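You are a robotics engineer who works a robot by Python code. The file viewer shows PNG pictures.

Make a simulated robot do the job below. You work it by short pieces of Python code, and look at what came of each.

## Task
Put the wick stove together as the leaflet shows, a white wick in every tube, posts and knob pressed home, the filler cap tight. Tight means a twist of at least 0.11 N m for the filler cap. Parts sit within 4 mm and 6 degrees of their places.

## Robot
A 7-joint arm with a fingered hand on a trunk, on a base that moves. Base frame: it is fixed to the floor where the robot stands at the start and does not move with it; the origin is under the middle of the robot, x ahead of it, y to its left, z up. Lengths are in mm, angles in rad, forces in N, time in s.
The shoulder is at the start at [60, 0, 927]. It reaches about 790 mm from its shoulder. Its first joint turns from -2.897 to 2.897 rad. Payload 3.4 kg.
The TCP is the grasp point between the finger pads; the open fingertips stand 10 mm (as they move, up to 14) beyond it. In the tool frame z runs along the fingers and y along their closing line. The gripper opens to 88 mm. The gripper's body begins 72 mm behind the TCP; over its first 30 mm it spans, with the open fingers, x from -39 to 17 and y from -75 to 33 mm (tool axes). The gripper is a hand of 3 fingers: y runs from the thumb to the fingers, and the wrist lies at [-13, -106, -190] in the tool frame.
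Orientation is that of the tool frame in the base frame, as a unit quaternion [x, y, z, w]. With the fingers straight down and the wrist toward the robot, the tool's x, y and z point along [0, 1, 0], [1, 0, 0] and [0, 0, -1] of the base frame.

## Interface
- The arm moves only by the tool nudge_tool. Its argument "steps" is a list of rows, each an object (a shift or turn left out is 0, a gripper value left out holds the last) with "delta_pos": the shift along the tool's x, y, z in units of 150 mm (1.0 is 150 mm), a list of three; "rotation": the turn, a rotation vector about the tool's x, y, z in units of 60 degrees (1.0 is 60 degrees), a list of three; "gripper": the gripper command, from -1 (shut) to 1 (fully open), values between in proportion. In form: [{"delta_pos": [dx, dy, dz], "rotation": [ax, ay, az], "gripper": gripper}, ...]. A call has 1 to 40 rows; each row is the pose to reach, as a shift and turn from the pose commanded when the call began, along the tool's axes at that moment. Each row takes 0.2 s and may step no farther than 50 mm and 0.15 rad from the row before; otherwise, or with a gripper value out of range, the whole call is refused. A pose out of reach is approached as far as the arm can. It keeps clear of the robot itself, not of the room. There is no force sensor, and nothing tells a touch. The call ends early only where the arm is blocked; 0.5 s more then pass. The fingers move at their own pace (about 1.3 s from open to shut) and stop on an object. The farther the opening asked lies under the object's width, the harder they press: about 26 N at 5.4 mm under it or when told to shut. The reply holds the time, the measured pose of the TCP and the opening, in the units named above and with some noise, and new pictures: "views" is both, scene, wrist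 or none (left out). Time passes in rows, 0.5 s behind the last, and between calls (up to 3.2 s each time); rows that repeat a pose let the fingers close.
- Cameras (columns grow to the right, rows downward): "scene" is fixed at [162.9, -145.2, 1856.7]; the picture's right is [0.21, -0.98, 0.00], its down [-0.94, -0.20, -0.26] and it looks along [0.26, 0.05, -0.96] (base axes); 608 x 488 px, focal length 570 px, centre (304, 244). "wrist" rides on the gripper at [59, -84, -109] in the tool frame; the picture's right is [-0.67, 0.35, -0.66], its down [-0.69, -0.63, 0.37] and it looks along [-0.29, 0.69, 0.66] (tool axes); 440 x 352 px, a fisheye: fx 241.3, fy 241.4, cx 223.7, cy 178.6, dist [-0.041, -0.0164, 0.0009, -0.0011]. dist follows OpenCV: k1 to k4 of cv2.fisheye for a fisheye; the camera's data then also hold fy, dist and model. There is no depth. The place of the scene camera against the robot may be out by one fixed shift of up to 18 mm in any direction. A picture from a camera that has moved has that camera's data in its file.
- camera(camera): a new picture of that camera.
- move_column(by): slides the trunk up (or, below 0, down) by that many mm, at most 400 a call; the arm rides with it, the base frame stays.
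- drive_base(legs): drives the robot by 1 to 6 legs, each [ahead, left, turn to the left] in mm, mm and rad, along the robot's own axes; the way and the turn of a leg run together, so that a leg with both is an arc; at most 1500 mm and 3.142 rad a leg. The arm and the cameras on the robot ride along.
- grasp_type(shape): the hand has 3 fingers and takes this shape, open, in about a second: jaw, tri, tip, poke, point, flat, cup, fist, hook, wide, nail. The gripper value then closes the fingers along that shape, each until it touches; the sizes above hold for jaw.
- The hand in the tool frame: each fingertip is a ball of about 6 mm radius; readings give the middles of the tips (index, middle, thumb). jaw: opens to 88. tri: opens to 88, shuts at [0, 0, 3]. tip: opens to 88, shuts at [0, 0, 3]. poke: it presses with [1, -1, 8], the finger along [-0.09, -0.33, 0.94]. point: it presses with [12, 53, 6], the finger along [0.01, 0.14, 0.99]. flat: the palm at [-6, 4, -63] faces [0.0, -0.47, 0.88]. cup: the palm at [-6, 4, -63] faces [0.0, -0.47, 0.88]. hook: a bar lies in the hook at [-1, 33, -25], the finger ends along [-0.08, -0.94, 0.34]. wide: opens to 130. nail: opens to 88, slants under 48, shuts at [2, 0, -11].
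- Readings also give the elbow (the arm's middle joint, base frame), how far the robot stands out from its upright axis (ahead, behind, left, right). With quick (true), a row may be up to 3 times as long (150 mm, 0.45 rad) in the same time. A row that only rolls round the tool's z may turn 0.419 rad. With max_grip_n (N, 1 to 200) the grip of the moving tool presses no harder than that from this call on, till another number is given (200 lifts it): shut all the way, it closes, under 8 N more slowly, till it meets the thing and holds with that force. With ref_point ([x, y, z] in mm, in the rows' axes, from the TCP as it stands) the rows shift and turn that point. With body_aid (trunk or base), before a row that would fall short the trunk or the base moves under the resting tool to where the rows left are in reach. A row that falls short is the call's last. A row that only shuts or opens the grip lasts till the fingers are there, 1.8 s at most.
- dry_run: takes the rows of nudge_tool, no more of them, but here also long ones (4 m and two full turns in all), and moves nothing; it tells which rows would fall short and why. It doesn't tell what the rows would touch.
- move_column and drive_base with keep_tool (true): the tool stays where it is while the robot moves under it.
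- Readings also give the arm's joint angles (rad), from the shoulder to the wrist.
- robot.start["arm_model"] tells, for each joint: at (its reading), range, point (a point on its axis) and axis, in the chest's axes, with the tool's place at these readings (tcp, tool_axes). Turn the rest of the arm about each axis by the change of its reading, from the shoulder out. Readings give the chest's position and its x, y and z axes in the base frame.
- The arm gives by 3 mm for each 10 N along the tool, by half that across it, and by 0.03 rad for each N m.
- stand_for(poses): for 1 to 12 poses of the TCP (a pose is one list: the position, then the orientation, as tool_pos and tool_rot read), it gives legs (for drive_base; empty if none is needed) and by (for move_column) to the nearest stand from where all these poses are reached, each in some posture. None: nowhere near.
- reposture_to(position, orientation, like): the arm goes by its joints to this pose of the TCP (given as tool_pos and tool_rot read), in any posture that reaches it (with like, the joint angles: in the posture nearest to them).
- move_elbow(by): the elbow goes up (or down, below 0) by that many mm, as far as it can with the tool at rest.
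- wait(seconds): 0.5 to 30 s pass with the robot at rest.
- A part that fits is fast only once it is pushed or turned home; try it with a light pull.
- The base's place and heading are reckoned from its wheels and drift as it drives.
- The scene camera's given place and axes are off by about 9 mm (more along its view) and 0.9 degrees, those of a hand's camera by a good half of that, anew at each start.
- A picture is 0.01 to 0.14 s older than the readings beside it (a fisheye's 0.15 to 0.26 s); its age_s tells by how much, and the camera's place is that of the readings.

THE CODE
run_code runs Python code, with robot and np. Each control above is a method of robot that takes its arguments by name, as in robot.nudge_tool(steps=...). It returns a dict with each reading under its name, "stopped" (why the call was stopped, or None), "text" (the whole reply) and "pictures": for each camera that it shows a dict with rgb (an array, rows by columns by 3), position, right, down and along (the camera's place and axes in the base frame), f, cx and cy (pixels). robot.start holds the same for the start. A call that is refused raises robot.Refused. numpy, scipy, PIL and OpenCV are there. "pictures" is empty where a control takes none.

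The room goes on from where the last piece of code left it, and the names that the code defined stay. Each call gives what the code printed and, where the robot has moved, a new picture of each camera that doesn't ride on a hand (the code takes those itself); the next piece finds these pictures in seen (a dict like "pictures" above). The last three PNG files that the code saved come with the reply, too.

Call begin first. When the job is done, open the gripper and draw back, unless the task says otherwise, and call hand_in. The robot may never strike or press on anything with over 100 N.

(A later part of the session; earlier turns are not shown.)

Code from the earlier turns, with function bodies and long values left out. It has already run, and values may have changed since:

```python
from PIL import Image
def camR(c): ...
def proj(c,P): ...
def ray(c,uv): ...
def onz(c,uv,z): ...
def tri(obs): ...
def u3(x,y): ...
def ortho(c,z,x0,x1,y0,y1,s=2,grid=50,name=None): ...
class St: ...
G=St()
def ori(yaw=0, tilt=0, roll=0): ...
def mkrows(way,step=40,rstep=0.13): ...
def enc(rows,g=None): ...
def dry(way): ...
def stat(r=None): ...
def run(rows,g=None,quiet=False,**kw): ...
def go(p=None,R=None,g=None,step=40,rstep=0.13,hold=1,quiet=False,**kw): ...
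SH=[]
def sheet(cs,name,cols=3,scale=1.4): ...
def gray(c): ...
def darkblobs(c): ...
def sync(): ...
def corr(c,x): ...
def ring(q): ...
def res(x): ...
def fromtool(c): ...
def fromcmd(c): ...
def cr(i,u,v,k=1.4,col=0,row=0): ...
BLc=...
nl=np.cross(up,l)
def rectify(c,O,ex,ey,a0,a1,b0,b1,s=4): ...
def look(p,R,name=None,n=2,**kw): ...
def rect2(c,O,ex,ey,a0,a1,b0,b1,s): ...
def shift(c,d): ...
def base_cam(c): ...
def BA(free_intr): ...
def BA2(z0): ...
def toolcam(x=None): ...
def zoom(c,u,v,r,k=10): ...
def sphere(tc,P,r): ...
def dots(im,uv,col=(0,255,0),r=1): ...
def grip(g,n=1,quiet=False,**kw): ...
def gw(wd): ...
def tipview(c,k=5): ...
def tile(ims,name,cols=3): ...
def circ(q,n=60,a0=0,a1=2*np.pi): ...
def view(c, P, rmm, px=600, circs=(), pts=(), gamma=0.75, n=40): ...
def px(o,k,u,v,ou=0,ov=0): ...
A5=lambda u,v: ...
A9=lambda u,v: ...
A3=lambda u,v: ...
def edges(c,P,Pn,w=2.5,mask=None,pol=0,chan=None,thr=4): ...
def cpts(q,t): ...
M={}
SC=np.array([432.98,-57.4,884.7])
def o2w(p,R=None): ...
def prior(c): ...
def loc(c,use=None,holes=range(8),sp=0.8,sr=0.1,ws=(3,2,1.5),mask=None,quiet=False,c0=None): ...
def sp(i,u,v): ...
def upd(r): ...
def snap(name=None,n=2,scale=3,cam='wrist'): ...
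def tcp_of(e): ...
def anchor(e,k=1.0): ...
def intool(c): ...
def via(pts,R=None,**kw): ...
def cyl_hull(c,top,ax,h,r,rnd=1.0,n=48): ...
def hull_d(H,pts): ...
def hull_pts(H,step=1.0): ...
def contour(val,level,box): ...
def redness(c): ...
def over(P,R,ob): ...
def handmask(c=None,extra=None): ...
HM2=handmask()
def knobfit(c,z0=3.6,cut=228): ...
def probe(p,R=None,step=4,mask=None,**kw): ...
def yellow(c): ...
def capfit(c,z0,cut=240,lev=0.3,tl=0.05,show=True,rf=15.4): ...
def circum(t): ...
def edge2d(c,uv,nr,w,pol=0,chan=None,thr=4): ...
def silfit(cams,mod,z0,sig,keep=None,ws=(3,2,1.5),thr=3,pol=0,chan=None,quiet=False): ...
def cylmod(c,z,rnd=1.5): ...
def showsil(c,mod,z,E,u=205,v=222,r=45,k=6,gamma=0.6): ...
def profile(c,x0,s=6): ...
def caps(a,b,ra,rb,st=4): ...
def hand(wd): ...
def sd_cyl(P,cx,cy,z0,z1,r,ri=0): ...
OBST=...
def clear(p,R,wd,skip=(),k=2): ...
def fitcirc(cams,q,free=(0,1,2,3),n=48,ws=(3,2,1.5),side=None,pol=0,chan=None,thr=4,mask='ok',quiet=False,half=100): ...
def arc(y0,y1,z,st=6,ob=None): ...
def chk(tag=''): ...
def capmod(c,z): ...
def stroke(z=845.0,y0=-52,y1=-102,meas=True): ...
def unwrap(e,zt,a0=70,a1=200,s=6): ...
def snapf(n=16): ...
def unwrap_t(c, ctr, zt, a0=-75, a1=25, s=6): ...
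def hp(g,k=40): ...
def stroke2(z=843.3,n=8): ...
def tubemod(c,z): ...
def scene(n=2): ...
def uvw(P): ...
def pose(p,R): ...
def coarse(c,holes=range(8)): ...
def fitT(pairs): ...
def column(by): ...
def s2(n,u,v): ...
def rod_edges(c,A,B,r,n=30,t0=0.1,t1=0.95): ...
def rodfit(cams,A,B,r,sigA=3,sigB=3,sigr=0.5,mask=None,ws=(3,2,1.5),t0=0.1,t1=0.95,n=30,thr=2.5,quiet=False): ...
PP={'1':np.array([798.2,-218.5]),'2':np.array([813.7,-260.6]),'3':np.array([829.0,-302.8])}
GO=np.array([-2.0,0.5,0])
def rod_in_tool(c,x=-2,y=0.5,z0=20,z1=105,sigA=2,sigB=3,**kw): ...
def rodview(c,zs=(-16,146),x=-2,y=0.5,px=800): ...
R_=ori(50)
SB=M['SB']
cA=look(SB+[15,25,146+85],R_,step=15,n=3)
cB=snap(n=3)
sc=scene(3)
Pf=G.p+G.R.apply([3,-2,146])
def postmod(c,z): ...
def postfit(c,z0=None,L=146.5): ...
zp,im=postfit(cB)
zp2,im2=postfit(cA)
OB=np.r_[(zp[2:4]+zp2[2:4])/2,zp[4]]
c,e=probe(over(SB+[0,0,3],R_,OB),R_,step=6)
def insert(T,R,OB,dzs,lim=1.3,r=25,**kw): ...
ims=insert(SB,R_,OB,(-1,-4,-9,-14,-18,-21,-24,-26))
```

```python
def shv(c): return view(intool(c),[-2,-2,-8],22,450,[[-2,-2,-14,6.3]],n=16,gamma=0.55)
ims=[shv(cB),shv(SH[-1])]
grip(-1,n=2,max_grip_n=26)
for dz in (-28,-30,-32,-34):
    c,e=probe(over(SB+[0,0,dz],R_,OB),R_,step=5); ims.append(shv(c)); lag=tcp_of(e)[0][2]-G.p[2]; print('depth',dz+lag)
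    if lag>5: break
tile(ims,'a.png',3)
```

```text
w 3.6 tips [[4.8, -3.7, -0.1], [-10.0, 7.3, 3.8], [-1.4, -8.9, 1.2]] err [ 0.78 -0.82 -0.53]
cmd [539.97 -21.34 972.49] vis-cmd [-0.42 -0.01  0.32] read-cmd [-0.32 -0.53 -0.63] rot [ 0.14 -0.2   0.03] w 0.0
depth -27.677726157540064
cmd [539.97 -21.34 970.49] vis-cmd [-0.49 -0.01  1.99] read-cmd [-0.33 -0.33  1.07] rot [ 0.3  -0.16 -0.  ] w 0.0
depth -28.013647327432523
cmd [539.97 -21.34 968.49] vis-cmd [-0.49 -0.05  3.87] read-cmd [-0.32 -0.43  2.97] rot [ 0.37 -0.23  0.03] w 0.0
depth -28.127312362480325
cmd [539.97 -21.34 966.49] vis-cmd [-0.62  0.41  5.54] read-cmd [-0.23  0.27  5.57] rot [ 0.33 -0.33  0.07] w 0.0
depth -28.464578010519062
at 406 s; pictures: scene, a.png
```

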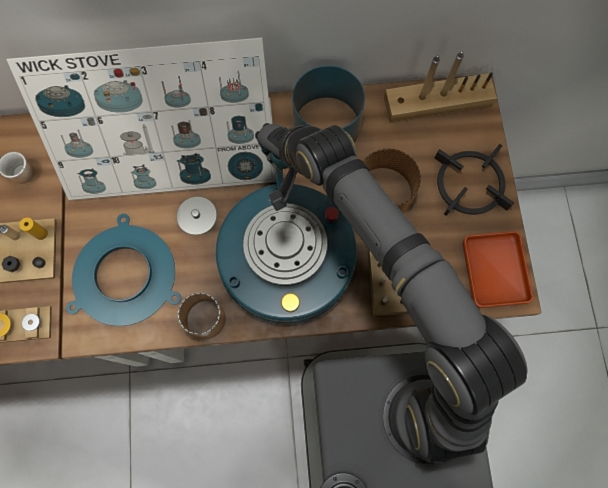

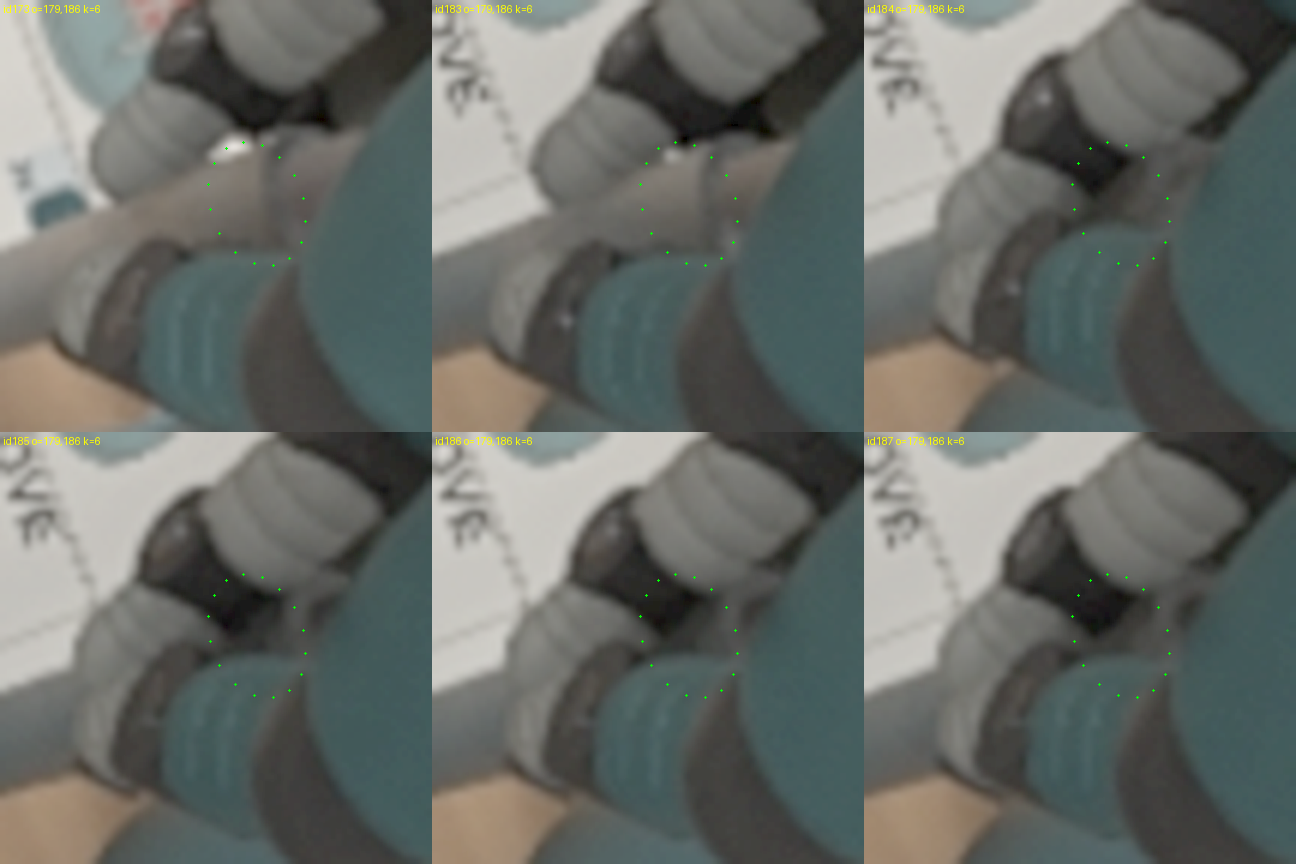

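```python
ims=[]
for dz in (-36.5,-28,-26,-25):
    c,e=probe(over(SB+[0,0,dz],R_,OB),R_,step=5); ims.append(shv(c)); lag=tcp_of(e)[0][2]-G.p[2]; print('depth',dz+lag,G.last['fingertips'])
tile(ims,'a.png',4)
```

```text
cmd [539.97 -21.34 963.99] vis-cmd [-0.87  0.84  7.86] read-cmd [-0.23  0.37  7.87] rot [ 0.54 -0.53  0.11] w 0.0
depth -28.637192521468023 [[4.2, -6.3, -0.2], [-9.7, 6.9, 4.1], [-0.8, -10.6, 2.1]]
cmd [539.97 -21.34 972.49] vis-cmd [-0.62  0.39 -0.32] read-cmd [-0.13 -0.03 -0.13] rot [ 0.17 -0.04  0.13] w 0.0
depth -28.31761293825116 [[5.0, -4.3, 0.9], [-9.7, 6.9, 4.1], [-0.8, -10.6, 2.1]]
cmd [539.97 -21.34 974.49] vis-cmd [-0.6   0.34 -2.11] read-cmd [-0.13 -0.13 -1.93] rot [0.13 0.06 0.14] w 0.0
depth -28.106429095163662 [[5.0, -4.3, 0.9], [-9.7, 6.9, 4.1], [-0.8, -10.6, 2.1]]
cmd [539.97 -21.34 975.49] vis-cmd [-0.6   0.36 -2.99] read-cmd [ 0.17  0.17 -4.13] rot [0.13 0.12 0.12] w 0.0
depth -27.994222697847817 [[5.0, -4.3, 0.9], [-9.7, 6.9, 4.1], [-0.8, -10.6, 2.1]]
at 410 s; pictures: scene, a.png
```

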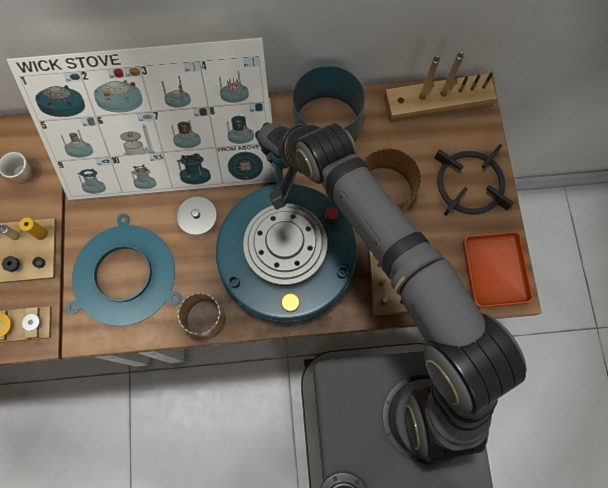

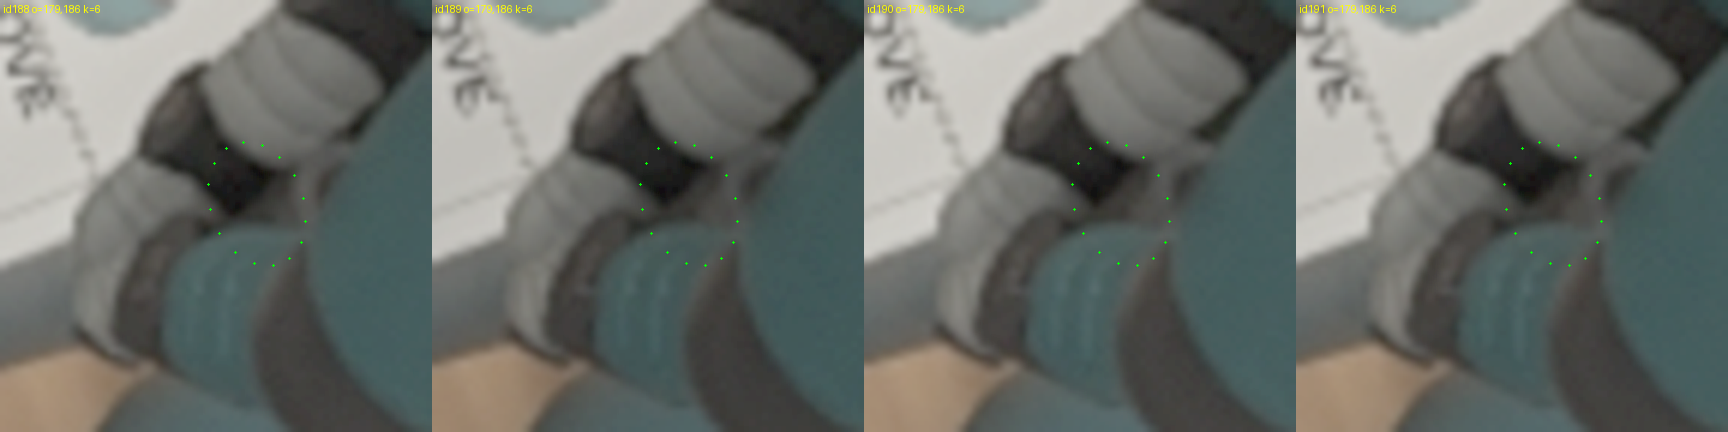

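```python
go(over(SB+[0,0,-31],R_,OB),R_,quiet=True); go(over(SB+[0,0,-28.3],R_,OB),R_,quiet=True)
grip(gw(32),n=3); 
c,e=probe(G.p+[0,0,60],step=15); 
c2=look(G.p+[-30,-60,10],ori(40)); e2=loc(c2,mask=HM2)
A,B,r_,D=rodfit([e,e2],[*SB[:2],865],[*SB[:2],985],6.3,1.5,1.5,0.2,mask=HM2)
ims=[view(x,[*SB[:2],985],30,600,[[*SB[:2],990,6.3]],pts=[[*SB[:2],1002]],n=16) for x in (e,e2)]
OBST['postB']=(*SB[:2],830,1003,6.5)
def pick_post(k):
    R=ori(17); tg=over([*PP[k],0],R,GO)
    via([([640,-200,1060],ori(25))]); column(1087-G.last['chest position'][2])
    via([(tg+[-20,-5,985],R)]); c=look(tg+[0,0,960],R,step=15); e=prior(c); anchor(e,0.6)
    A,B,r_,D=rodfit([e],[*PP[k],800],[*PP[k],920],6.3,1.5,1.5,0.2,mask=None)
    c0=look(tg+[0,0,907],R,step=15); e0=prior(c0); zz_,im=postfit(c0,[-2,0,-2,0,117,6.4]); return c0,im
c0,im=pick_post('2'); tile(ims+[im],'a.png')
```

```text
w 33.6 tips [[4.2, 22.2, 3.4], [-9.2, 21.6, 3.5], [-0.6, -22.7, 1.9]] err [-0.32 -0.93 -0.73]
cmd [ 539.97  -21.34 1032.19] vis-cmd [ 0.86 -1.27 -0.27] read-cmd [ 0.68 -1.72  0.07] rot [0.26 0.04 0.06] w 33.6
t=415.1 pos=[512.3, -79.4, 1042.4] err=[ 2.52 -0.48 -0.53] rerr=[ 0.1  -0.05  0.27] w=33.4 q=[-0.04, -0.113, 0.312, 1.714, 0.082, 0.89, -0.075] stop=None
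loc 193 [-0.03  1.1   0.41] [ 0.15 -0.09  0.14] n 211 7 med 0.11
rod [541.19 -24.49 540.21 -25.     6.29] n 117 med 0.16
t=416.7 pos=[639.4, -198.4, 1058.9] err=[ 0.27 -0.09 -1.84] rerr=[ 0.26 -0.03  0.08] w=33.4 q=[0.127, 0.119, 0.12, 1.412, 0.103, 0.974, -0.185] stop=None
chest [129.6, -372.6, 1086.9] q [0.155, 0.159, 0.148, 1.82, 0.155, 0.529, -0.267]
t=421.0 pos=[792.8, -262.3, 982.3] err=[ 1.39  0.72 -3.44] rerr=[0.07 0.09 0.32] w=33.4 q=[0.232, 0.768, 0.066, 1.162, 0.145, 0.585, -0.302] stop=None
t=422.6 pos=[811.9, -256.3, 959.0] err=[ 0.46  1.83 -1.74] rerr=[0.   0.   0.32] w=33.4 q=[0.215, 0.895, 0.058, 1.026, 0.136, 0.59, -0.291] stop=None
anchor [ 0.52  1.13 -2.36] [-0.04  0.04  0.24]
rod [ 813.61 -260.33  813.17 -260.81    6.47] n 59 med 0.15
t=424.0 pos=[811.4, -256.6, 906.9] err=[-0.04  1.52 -0.84] rerr=[-0.09  0.07  0.32] w=33.4 q=[0.225, 0.974, 0.075, 1.061, 0.143, 0.48, -0.318] stop=None
sil [ -1.96  -0.45  -2.97   1.58 116.99   6.55] n 68 med 0.17
at 424 s; pictures: scene
```

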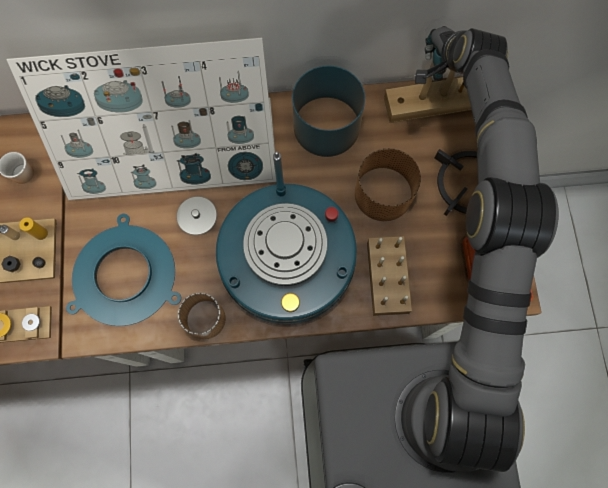

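```python
def tile(ims,name,cols=3):
    W_,H_=max(i.width for i in ims),max(i.height for i in ims); o=Image.new('RGB',(W_*min(cols,len(ims)),H_*((len(ims)+cols-1)//cols)))
    for n,i in enumerate(ims): o.paste(i,((n%cols)*W_,(n//cols)*H_))
    k=min(1,1900/max(o.size))
    if k<1: o=o.resize((int(o.width*k),int(o.height*k)),Image.LANCZOS)
    o.save(name)
def lift_post():
    grip(-1,n=4,max_grip_n=14); c1=snap()
    go(G.p+[0,0,12],step=6,quiet=True); go(G.p+[0,0,48],step=12,hold=3); print(G.last['fingertips']); return snap(n=3)
c2=lift_post()
tile(ims+[rodview(c2,px=700)],'a.png')
```

```text
w 6.8 tips [[5.2, 5.3, 2.8], [-10.0, 7.7, 3.2], [0.0, -11.1, 1.7]] err [ 0.16  1.52 -0.74]
t=429.0 pos=[812.2, -257.9, 966.5] err=[ 0.77  0.23 -1.24] rerr=[-0.    0.    0.32] w=6.9 q=[0.216, 0.883, 0.059, 1.019, 0.133, 0.611, -0.288] stop=None
[[5.5, 5.0, 3.0], [-9.3, 6.1, 2.9], [0.0, -11.1, 1.7]]
at 429 s; pictures: scene, a.png
```

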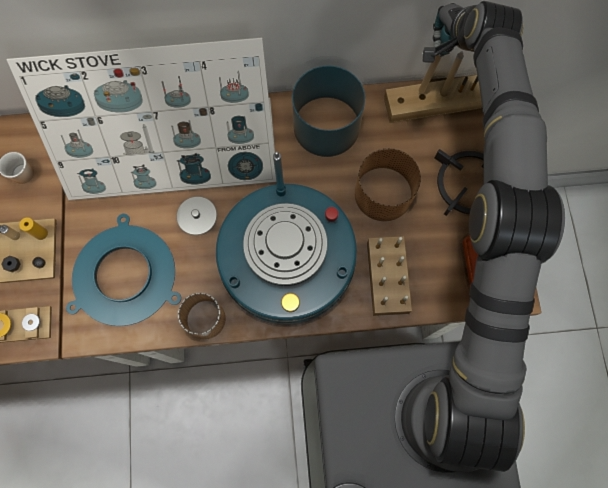

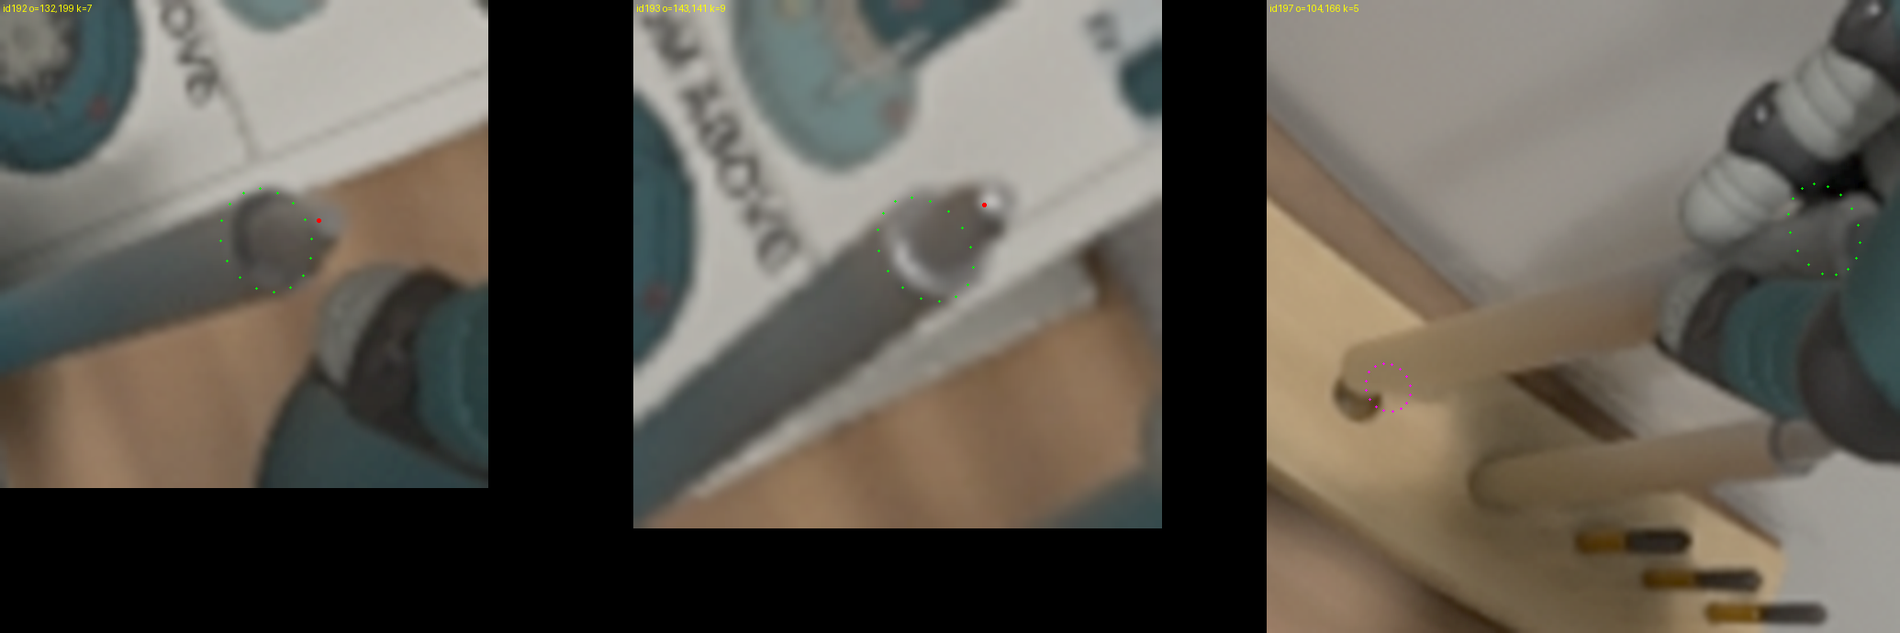

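```python
via([([795,-262,1000],ori(17)),([720,-240,1075],ori(20)),([600,-200,1080],ori(35))],step=25)
column(927-G.last['chest position'][2])
R_=ori(65)
via([([470,-130,1075],ori(55))],step=25)
c=look([SC[0]-10,SC[1]-10,1075],R_,step=25,n=3); e=loc(c,mask=HM2); anchor(e)
zp,im=postfit(c,[-2.5,-1.5,4,0,145,6.4]); zp,im=postfit(c,np.r_[-2.5,-1.5,zp[2:4],145,6.4]); print(circum(G.last['fingertips']))
tile([im],'a.png')
```

```text
t=433.1 pos=[599.4, -198.3, 1080.6] err=[ 0.27 -0.22 -0.14] rerr=[0.36 0.2  0.15] w=6.9 q=[0.241, 0.021, 0.206, 1.908, 0.365, 0.632, -0.586] stop=None
chest [130.6, -371.6, 926.9] q [0.213, 0.026, 0.18, 1.388, 0.234, 1.124, -0.389]
t=437.8 pos=[468.3, -126.9, 1075.7] err=[-1.24  0.43 -0.04] rerr=[-0.03 -0.11 -0.06] w=8.1 q=[0.087, -0.286, 0.248, 1.705, 0.393, 1.148, -0.55] stop=None
t=439.2 pos=[421.6, -63.2, 1076.4] err=[-1.28  1.26  0.66] rerr=[ 0.45 -0.1   0.03] w=6.5 q=[-0.005, -0.264, 0.358, 1.677, 0.408, 1.133, -0.524] stop=None
loc 198 [ 0.27 -0.94  0.27] [-0.12 -0.04 -0.01] n 197 7 med 0.12
anchor [-1.06 -0.53  1.27] [ 0.42 -0.18 -0.03]
sil [ -2.71  -4.05   7.83  -3.3  145.     6.4 ] n 27 med 0.38
sil [ -2.57  -2.23   7.61  -3.59 145.     6.38] n 29 med 0.51
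(array([-2.92, -1.54]), np.float64(10.003969004731292))
at 439 s; pictures: scene, a.png
```

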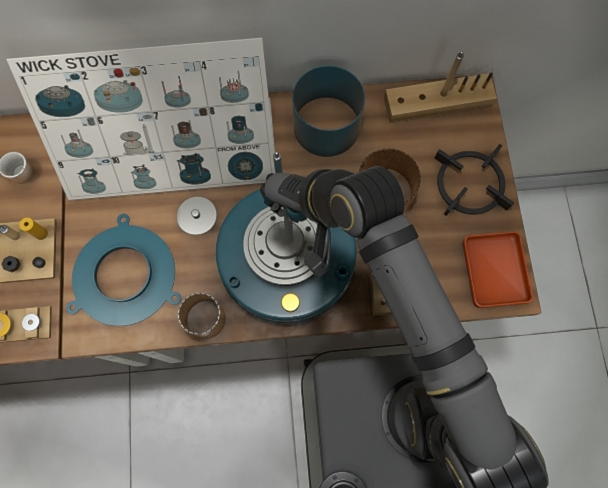

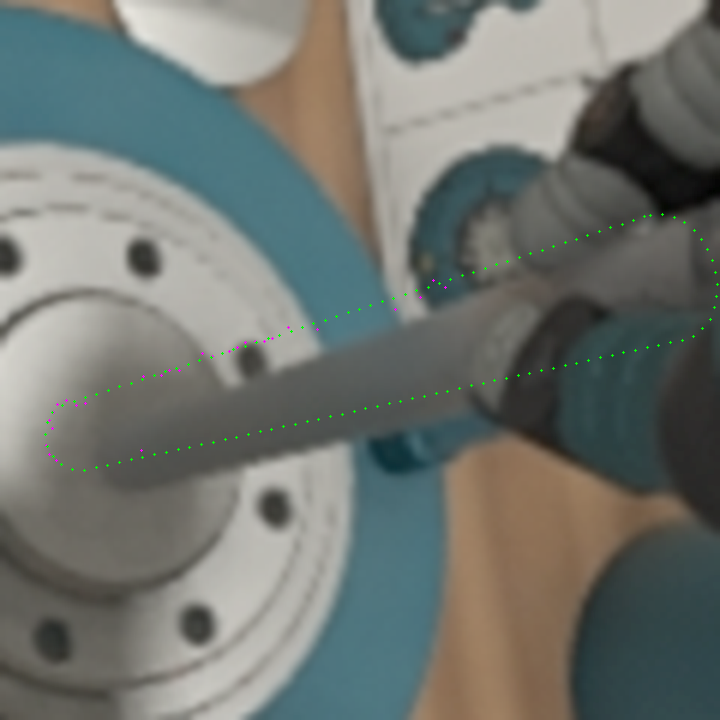

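```python
zp,im=postfit(c,[-2.5,-2,-3,-1,145,6.4])
c2=look([470,70,1075],ori(50),step=25,n=3); print(clear(G.p,G.R,8), (G.p+G.R.apply([0,0,146])-BLc)@nl)
zp2,im2=postfit(c2,[-2.5,-2,-3,-1,145,6.4]); print(circum(G.last['fingertips']))
tile([im,im2],'a.png')
```

```text
sil [ -2.71  -5.43  -2.8   -0.71 145.     6.42] n 81 med 0.15
t=441.4 pos=[470.1, 73.0, 1072.7] err=[-0.58  0.34 -3.04] rerr=[-0.35  0.37  0.19] w=7.0 q=[-0.286, 0.342, 0.6, 1.063, -0.347, 1.171, 0.251] stop=None
[(120.0, 'fing', 'postB'), (124.0, 'thumb', 'postB')] 146.475858395052
sil [ -2.81  -5.49  -3.18  -5.39 145.01   6.33] n 87 med 0.15
(array([-3.  , -0.36]), np.float64(9.915474436285626))
at 441 s; pictures: scene, a.png
```

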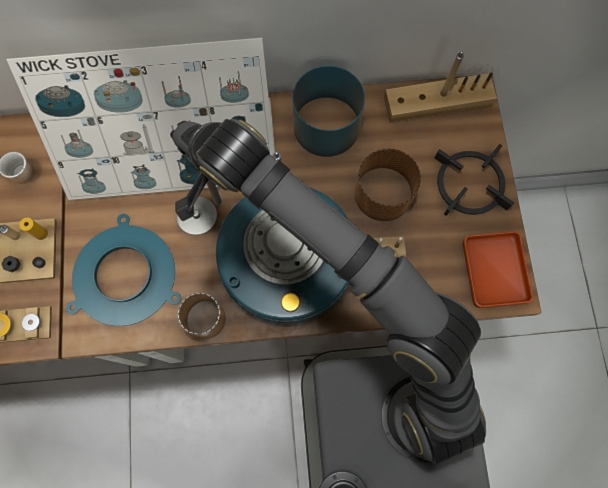

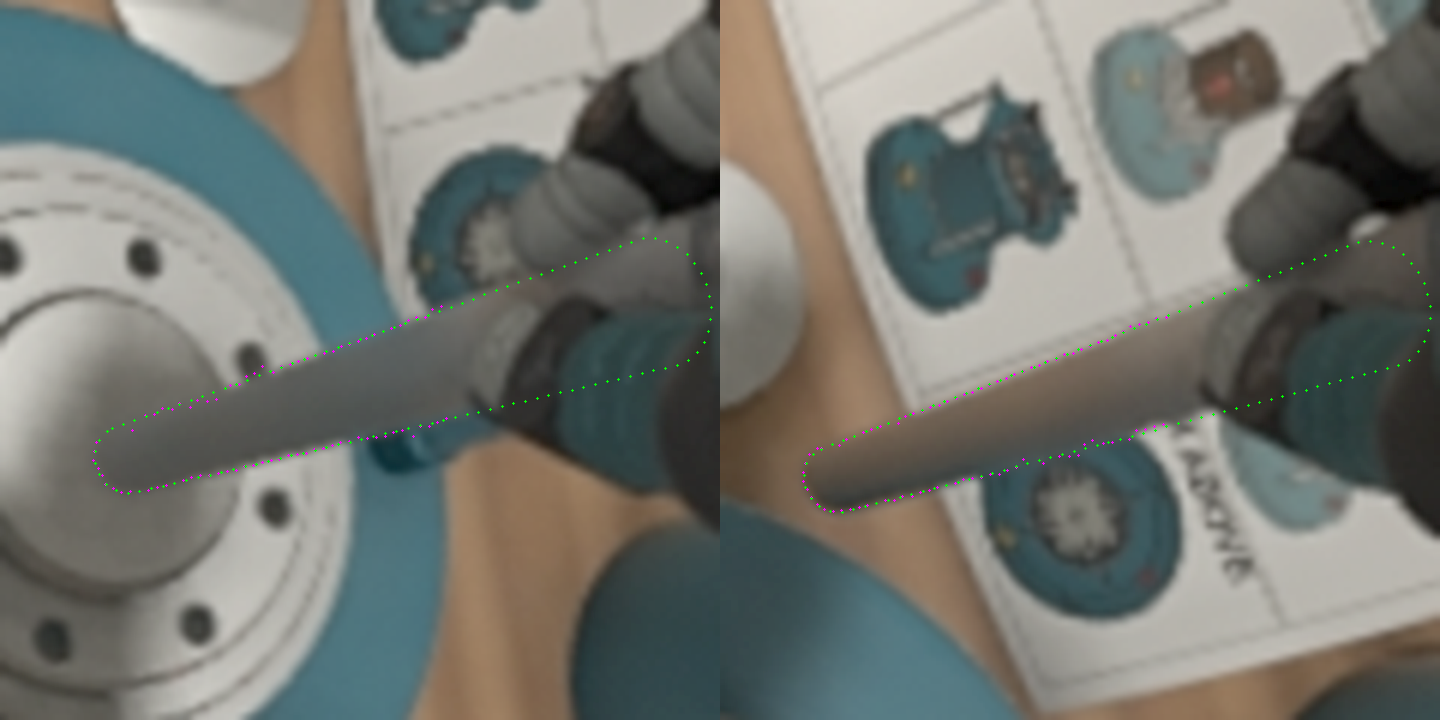

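```python
SL=M['SL']; R_=ori(70); OB=np.array([-3,-3,145.])
print(dry([(over(SL+[0,0,60],R_,OB),R_),(over(SL+[0,0,-35],R_,OB),R_)]).split('\n')[0])
via([(over(SL+[0,0,70],R_,OB),R_)],step=20)
ims=[]
for dz in (40,18):
    c,e=probe(over(SL+[0,0,dz],R_,OB),R_,step=10); anchor(e)
    zp,im=postfit(c,[-2.8,-4,-3,-3,145,6.4]); ims.append(im)
upd(robot.wait(seconds=2)); c=snap(n=3); zp,im=postfit(c,[-2.8,-4,-3,-3,145,6.4]); ims.append(im)
tile(ims,'a.png')
```

```text
every row is in reach
t=443.4 pos=[347.5, 28.2, 1067.2] err=[-1.83  1.67 -2.54] rerr=[-0.32  0.17  0.05] w=6.0 q=[-0.129, -0.134, 0.62, 1.567, 0.202, 1.056, -0.201] stop=None
cmd [ 348.91   23.17 1039.  ] vis-cmd [-1.2   0.61 -1.99] read-cmd [-1.03  0.87 -1.74] rot [-0.49  0.33 -0.07] w 6.0
anchor [-1.2   0.61 -1.99] [-0.49  0.33 -0.07]
sil [ -2.95  -4.3   -1.45  -8.57 145.     6.42] n 92 med 0.15
cmd [ 348.91   23.17 1017.  ] vis-cmd [ 0.51 -0.39  0.26] read-cmd [ 0.48 -0.42 -1.24] rot [ 0.1  -0.17  0.01] w 6.5
anchor [ 0.51 -0.39  0.26] [ 0.1  -0.17  0.01]
sil [ -2.95  -4.43  -0.85  -8.14 145.     6.48] n 89 med 0.18
sil [ -3.05  -5.75   0.14  -3.16 144.99   6.46] n 86 med 0.15
at 448 s; pictures: scene, a.png
```

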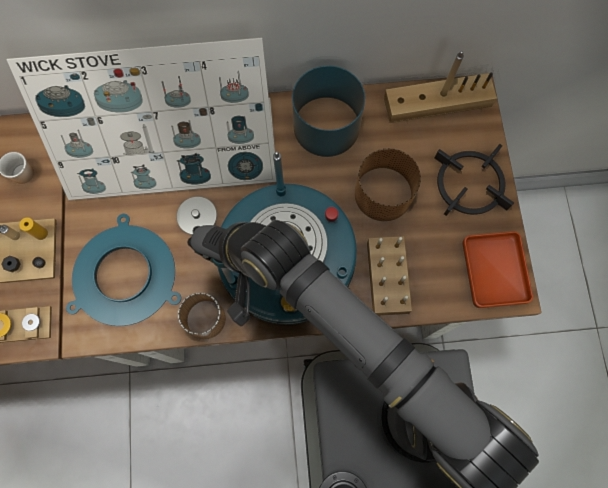

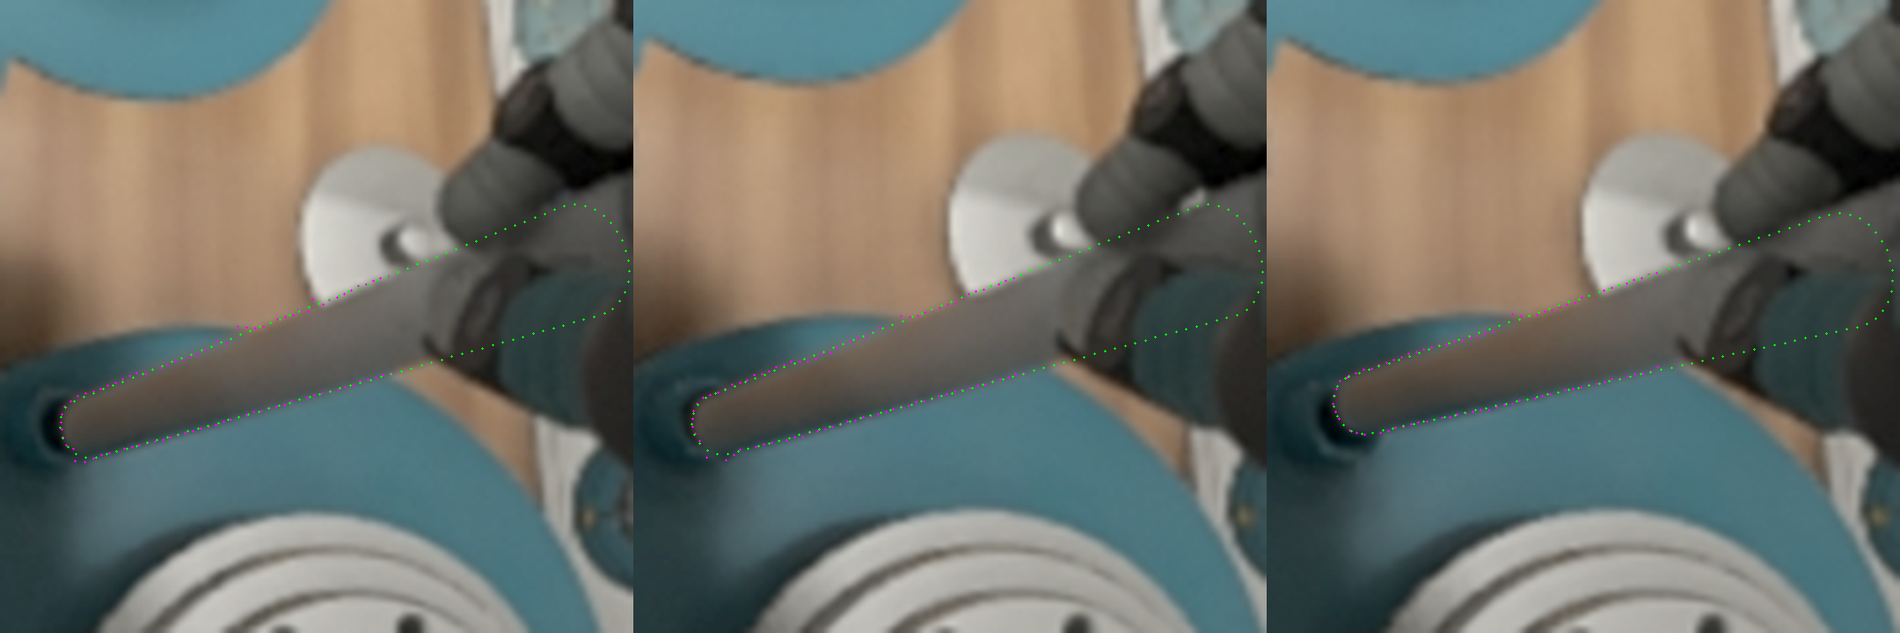

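```python
for i in range(8):
    upd(robot.wait(seconds=0.5)); c=snap(n=1); zp,im=postfit(c,np.r_[-3,-4.5,zp[2:4],145,6.45]); print('   ',G.last['t'],G.w,G.last['fingertips'])
```

```text
sil [ -3.2   -5.62   0.14  -3.11 144.99   6.47] n 86 med 0.17
    448.5 7.3 [[4.9, 4.0, 2.0], [-7.6, 7.3, 3.0], [0.6, -11.6, 1.8]]
sil [ -3.21  -5.54   0.09  -3.14 145.     6.46] n 87 med 0.17
    449.0 7.3 [[4.9, 4.0, 2.0], [-7.6, 7.3, 3.0], [0.6, -11.6, 1.8]]
sil [ -3.2   -5.63   0.19  -3.15 145.     6.45] n 87 med 0.19
    449.5 7.3 [[4.9, 4.0, 2.0], [-7.6, 7.3, 3.0], [0.6, -11.6, 1.8]]
sil [ -3.2   -5.58   0.1   -3.1  144.99   6.47] n 87 med 0.17
    450.1 7.3 [[4.9, 4.0, 2.0], [-7.6, 7.3, 3.0], [0.6, -11.6, 1.8]]
sil [ -3.22  -5.58   0.11  -3.11 144.99   6.46] n 85 med 0.16
    450.6 7.3 [[4.9, 4.0, 2.0], [-7.6, 7.3, 3.0], [0.6, -11.6, 1.8]]
sil [ -3.21  -5.61   0.08  -3.1  145.     6.46] n 86 med 0.18
    451.1 7.3 [[4.9, 4.0, 2.0], [-7.6, 7.3, 3.0], [0.6, -11.6, 1.8]]
sil [ -3.2   -5.56   0.12  -3.13 144.99   6.48] n 86 med 0.15
    451.6 7.2 [[4.9, 4.0, 2.0], [-7.6, 7.3, 3.0], [0.6, -11.6, 1.8]]
sil [ -3.19  -5.53   0.14  -3.92 145.     6.46] n 87 med 0.18
    452.1 7.6 [[4.9, 4.0, 2.0], [-7.6, 7.3, 3.0], [0.6, -11.6, 1.8]]
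at 452 s; pictures: scene
```

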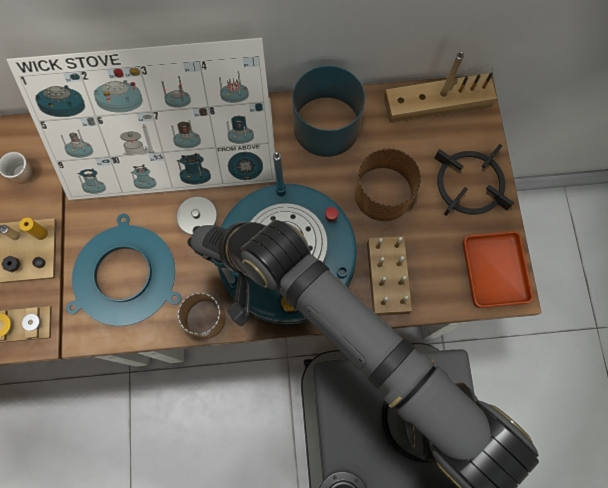

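```python
def servo_post(T,R,zp,h=3.5,tol=0.7,nmax=6,L=145):
    for i in range(nmax):
        OB=np.r_[zp[2:4],L]
        go(over(T+[0,0,h],R,OB),R,step=8,hold=2,quiet=True); c=snap(n=1); e=loc(c,mask=HM2,quiet=True); anchor(e)
        zp,E=silfit([intool(c)],postmod,np.r_[-3,-4.5,zp[2:4],L,6.45],[.5,2,4,4,0.2,0.1],keep=lambda uv:uv[:,0]<184,ws=(5,3,2,1.5),thr=3)
        OB=np.r_[zp[2:4],L]; err=G.p+G.R.apply(OB)-T; print('foot err',err)
        if np.hypot(*err[:2])<tol: break
    return zp,OB,showsil(intool(c),postmod,zp,E[0],150,245,35,8,0.7)
zp,OB,im=servo_post(SL,R_,zp)
ims=insert(SL,R_,OB,(-2,-6)); zp2,im2=postfit(SH[-1],zp); tile([im]+ims+[im2],'a.png',4)
```

```text
anchor [-0.36  0.19  1.42] [ 0.09 -0.15 -0.03]
sil [ -3.19  -5.49  -0.13  -3.84 144.99   6.47] n 89 med 0.18
foot err [0.29 0.39 4.92]
cmd [351.9   22.98 997.  ] vis-cmd [-0.25 -0.01 -0.97] read-cmd [ 0.19  0.69 -2.64] rot [ 0.02 -0.19 -0.06] w 7.6
cmd [351.9   22.98 993.  ] vis-cmd [ 0.66 -0.29 -0.67] read-cmd [ 1.89 -0.6  -0.94] rot [ 0.13 -0.15 -0.04] w 6.7
sil [ -3.33  -5.5   -0.48  -2.58 144.99   6.48] n 82 med 0.2
at 455 s; pictures: scene, a.png
```

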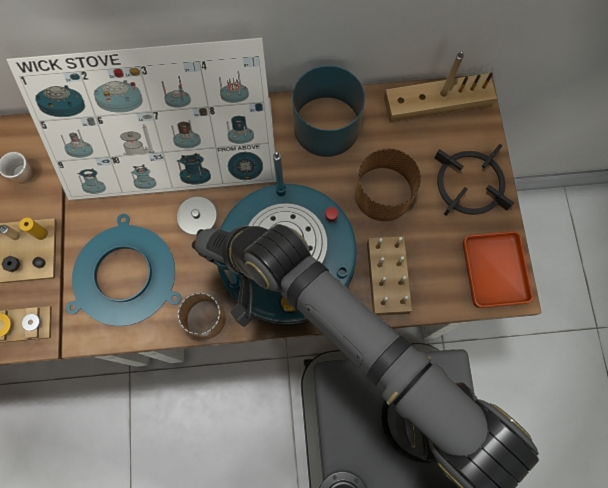

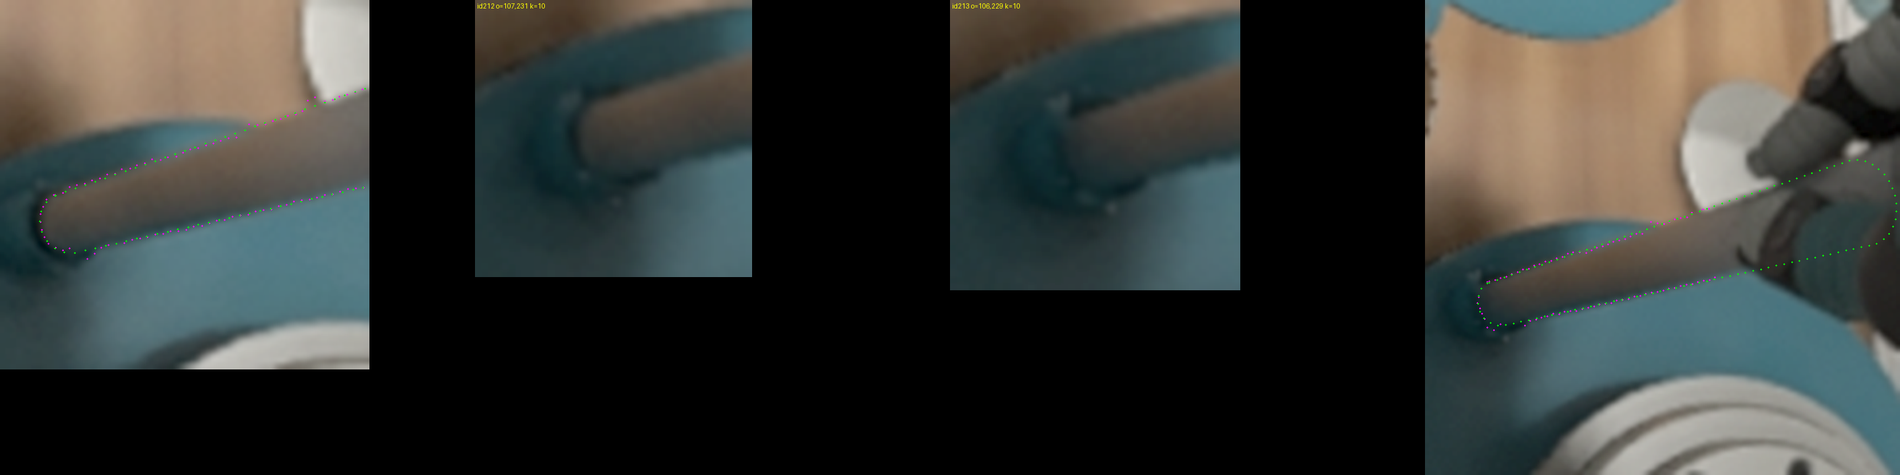

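```python
def seat(T,R,OB,force=6.5):
    ims=[]; base=None
    for dz in (-11,-18,-24,-27,-29,-31,-33,-35,-37,-39):
        c,e=probe(over(T+[0,0,dz],R,OB),R,step=5); lag=tcp_of(e)[0][2]-G.p[2]
        if lag>force: break
    print('depth',dz+lag,G.last['fingertips']); ims.append(shv(c)); d=dz+lag
    for dz2 in (d+1,d+3.3):
        c,e=probe(over(T+[0,0,dz2],R,OB),R,step=5); lag=tcp_of(e)[0][2]-G.p[2]; print('pull depth',dz2+lag,'lag',lag)
    ims.append(shv(c)); go(over(T+[0,0,d-3],R,OB),R,quiet=True); go(over(T+[0,0,d+0.5],R,OB),R,quiet=True)
    return ims
OB=np.array([-3,-3.8,145.])
ims=[shv(SH[-1])]+seat(SL,R_,OB); tile(ims,'a.png')
```

```text
cmd [349.18  23.92 988.  ] vis-cmd [ 0.76 -0.33 -0.62] read-cmd [ 1.2  -0.27 -1.04] rot [ 0.16 -0.12 -0.06] w 6.8
cmd [349.18  23.92 981.  ] vis-cmd [ 0.36  0.17 -0.24] read-cmd [ 1.9   0.04 -1.24] rot [ 0.17 -0.11 -0.06] w 6.8
cmd [349.18  23.92 975.  ] vis-cmd [ 0.14 -0.13 -0.77] read-cmd [ 1.09  1.33 -1.04] rot [ 0.09 -0.18 -0.07] w 6.8
cmd [349.18  23.92 972.  ] vis-cmd [-0.69  0.01 -0.33] read-cmd [-0.9   0.82 -0.64] rot [ 0.    0.14 -0.03] w 5.9
cmd [349.18  23.92 970.  ] vis-cmd [-1.1  -0.05  0.68] read-cmd [-0.9   0.82  0.86] rot [0.07 0.05 0.05] w 6.3
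cmd [349.18  23.92 968.  ] vis-cmd [-1.11 -0.09  2.41] read-cmd [-0.4  -0.37  2.36] rot [0.15 0.   0.05] w 6.4
cmd [349.18  23.92 966.  ] vis-cmd [-0.73 -0.17  4.24] read-cmd [-1.2   0.72  3.46] rot [ 0.3  -0.01 -0.09] w 7.0
cmd [349.18  23.92 964.  ] vis-cmd [-1.56 -0.32  5.29] read-cmd [-1.5   0.42  5.46] rot [ 0.26 -0.04  0.04] w 6.9
cmd [349.18  23.92 962.  ] vis-cmd [-1.26  0.17  5.62] read-cmd [-0.9   0.62  4.56] rot [ 0.24  0.03 -0.07] w 8.2
cmd [349.18  23.92 960.  ] vis-cmd [-2.36  0.2   5.65] read-cmd [-2.    0.32  5.36] rot [0.2  0.02 0.05] w 7.9
depth -33.34872133064505 [[3.5, 1.5, 1.0], [-12.4, 7.3, 0.3], [-1.5, -9.7, 0.6]]
cmd [349.18  23.92 966.65] vis-cmd [-2.21  0.16  0.28] read-cmd [-2.5  -0.29 -0.69] rot [-0.04  0.17  0.23] w 7.4
pull depth -32.066490365883055 lag 0.28223096476199316
cmd [349.18  23.92 968.95] vis-cmd [-2.11  0.14 -1.57] read-cmd [-0.5   0.62 -0.99] rot [-0.04  0.2   0.24] w 7.1
pull depth -31.615824858314976 lag -1.5671035276699286
at 469 s; pictures: scene, a.png
```

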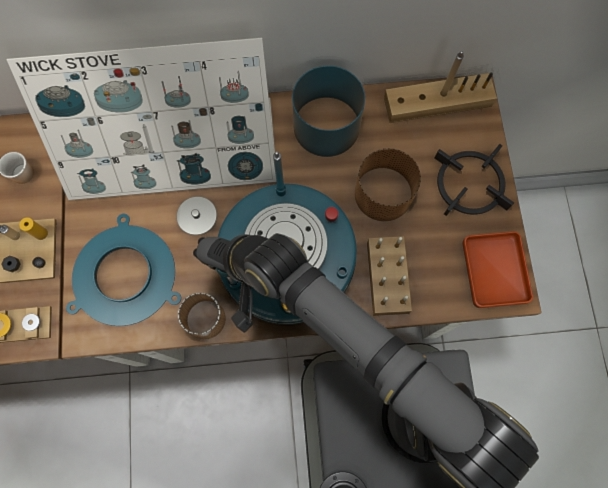

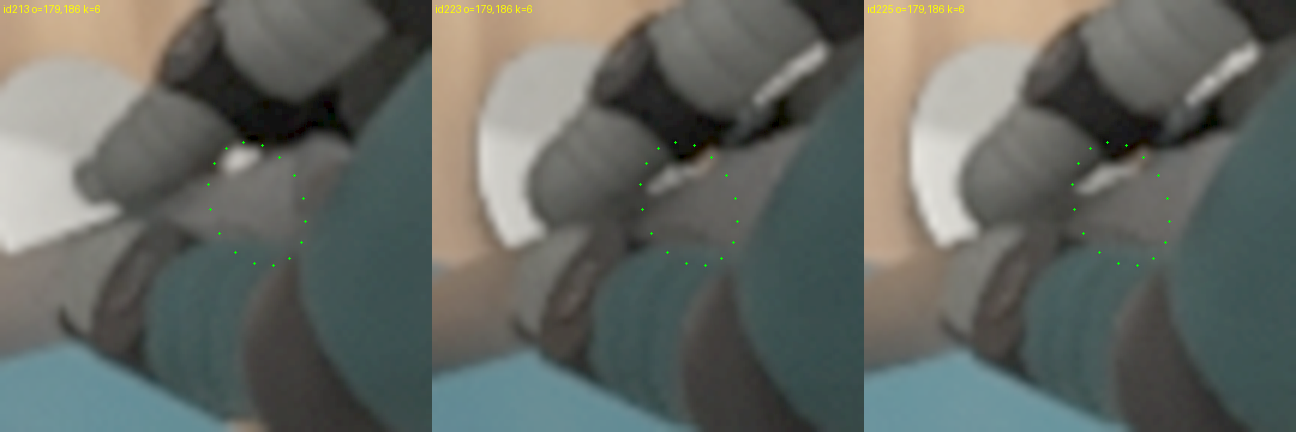

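```python
grip(gw(32),n=3)
c,e=probe(G.p+[0,0,70],step=15)
c2=look(G.p+[20,-70,10],ori(65)); e2=loc(c2,mask=HM2)
A,B,r_,D=rodfit([e,e2],[*SL[:2],865],[*SL[:2],985],6.3,1.5,1.5,0.2,mask=HM2)
ims=[view(x,[*SL[:2],985],30,600,[[*SL[:2],991.5,6.3]],pts=[[*SL[:2],1004]],n=16) for x in (e,e2)]
OBST['postL']=(*SL[:2],830,1004,6.5)
via([([480,-150,1060],ori(45))])
c0,im=pick_post('3'); tile(ims+[im],'a.png')
```

```text
w 32.7 tips [[5.0, 21.8, 2.9], [-9.0, 21.7, 2.6], [-0.3, -23.3, 1.8]] err [ 1.    0.73 -0.39]
cmd [ 349.18   23.92 1036.15] vis-cmd [ 1.3   0.21 -1.07] read-cmd [ 2.1  -0.16 -0.99] rot [-0.02  0.12  0.07] w 32.7
t=473.6 pos=[371.0, -43.5, 1044.5] err=[ 1.8  -0.65 -2.39] rerr=[0.19 0.31 0.26] w=32.7 q=[-0.049, -0.374, 0.447, 1.848, 0.419, 1.038, -0.428] stop=None
loc 227 [-0.54  0.82  1.13] [ 0.04 -0.14  0.14] n 163 7 med 0.13
rod [351.5   20.25 351.77  19.91   6.37] n 116 med 0.14
t=475.1 pos=[481.5, -147.8, 1057.9] err=[ 2.08 -0.4  -2.84] rerr=[-0.08  0.41  0.4 ] w=32.7 q=[0.11, -0.321, 0.237, 1.789, 0.33, 1.075, -0.428] stop=None
t=476.8 pos=[640.8, -197.5, 1058.7] err=[ 1.66  0.82 -2.04] rerr=[0.03 0.25 0.24] w=32.7 q=[0.197, 0.147, 0.206, 1.318, 0.072, 1.047, -0.164] stop=None
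chest [131.4, -372.0, 1083.9] q [0.25, 0.171, 0.251, 1.803, 0.112, 0.539, -0.239]
t=481.5 pos=[809.3, -304.8, 982.3] err=[ 2.83  0.51 -3.44] rerr=[-0.18  0.14  0.32] w=32.7 q=[0.358, 0.846, 0.157, 1.033, 0.099, 0.651, -0.36] stop=None
t=482.8 pos=[829.5, -300.6, 957.0] err=[ 3.01 -0.17 -3.74] rerr=[-0.18  0.14  0.32] w=32.7 q=[0.33, 0.984, 0.145, 0.878, 0.089, 0.667, -0.349] stop=None
resync
anchor [ 0.43 -0.2  -0.14] [-0.03 -0.03 -0.07]
rod [ 828.99 -302.17  829.59 -302.8     6.2 ] n 60 med 0.14
t=484.6 pos=[825.0, -297.8, 907.7] err=[-1.51  2.6  -0.04] rerr=[ 0.3   0.21 -0.09] w=32.7 q=[0.34, 1.035, 0.155, 0.951, 0.099, 0.545, -0.368] stop=None
sil [ -1.95  -0.29  -4.79   3.4  116.99   6.54] n 69 med 0.18
at 485 s; pictures: scene, a.png
```

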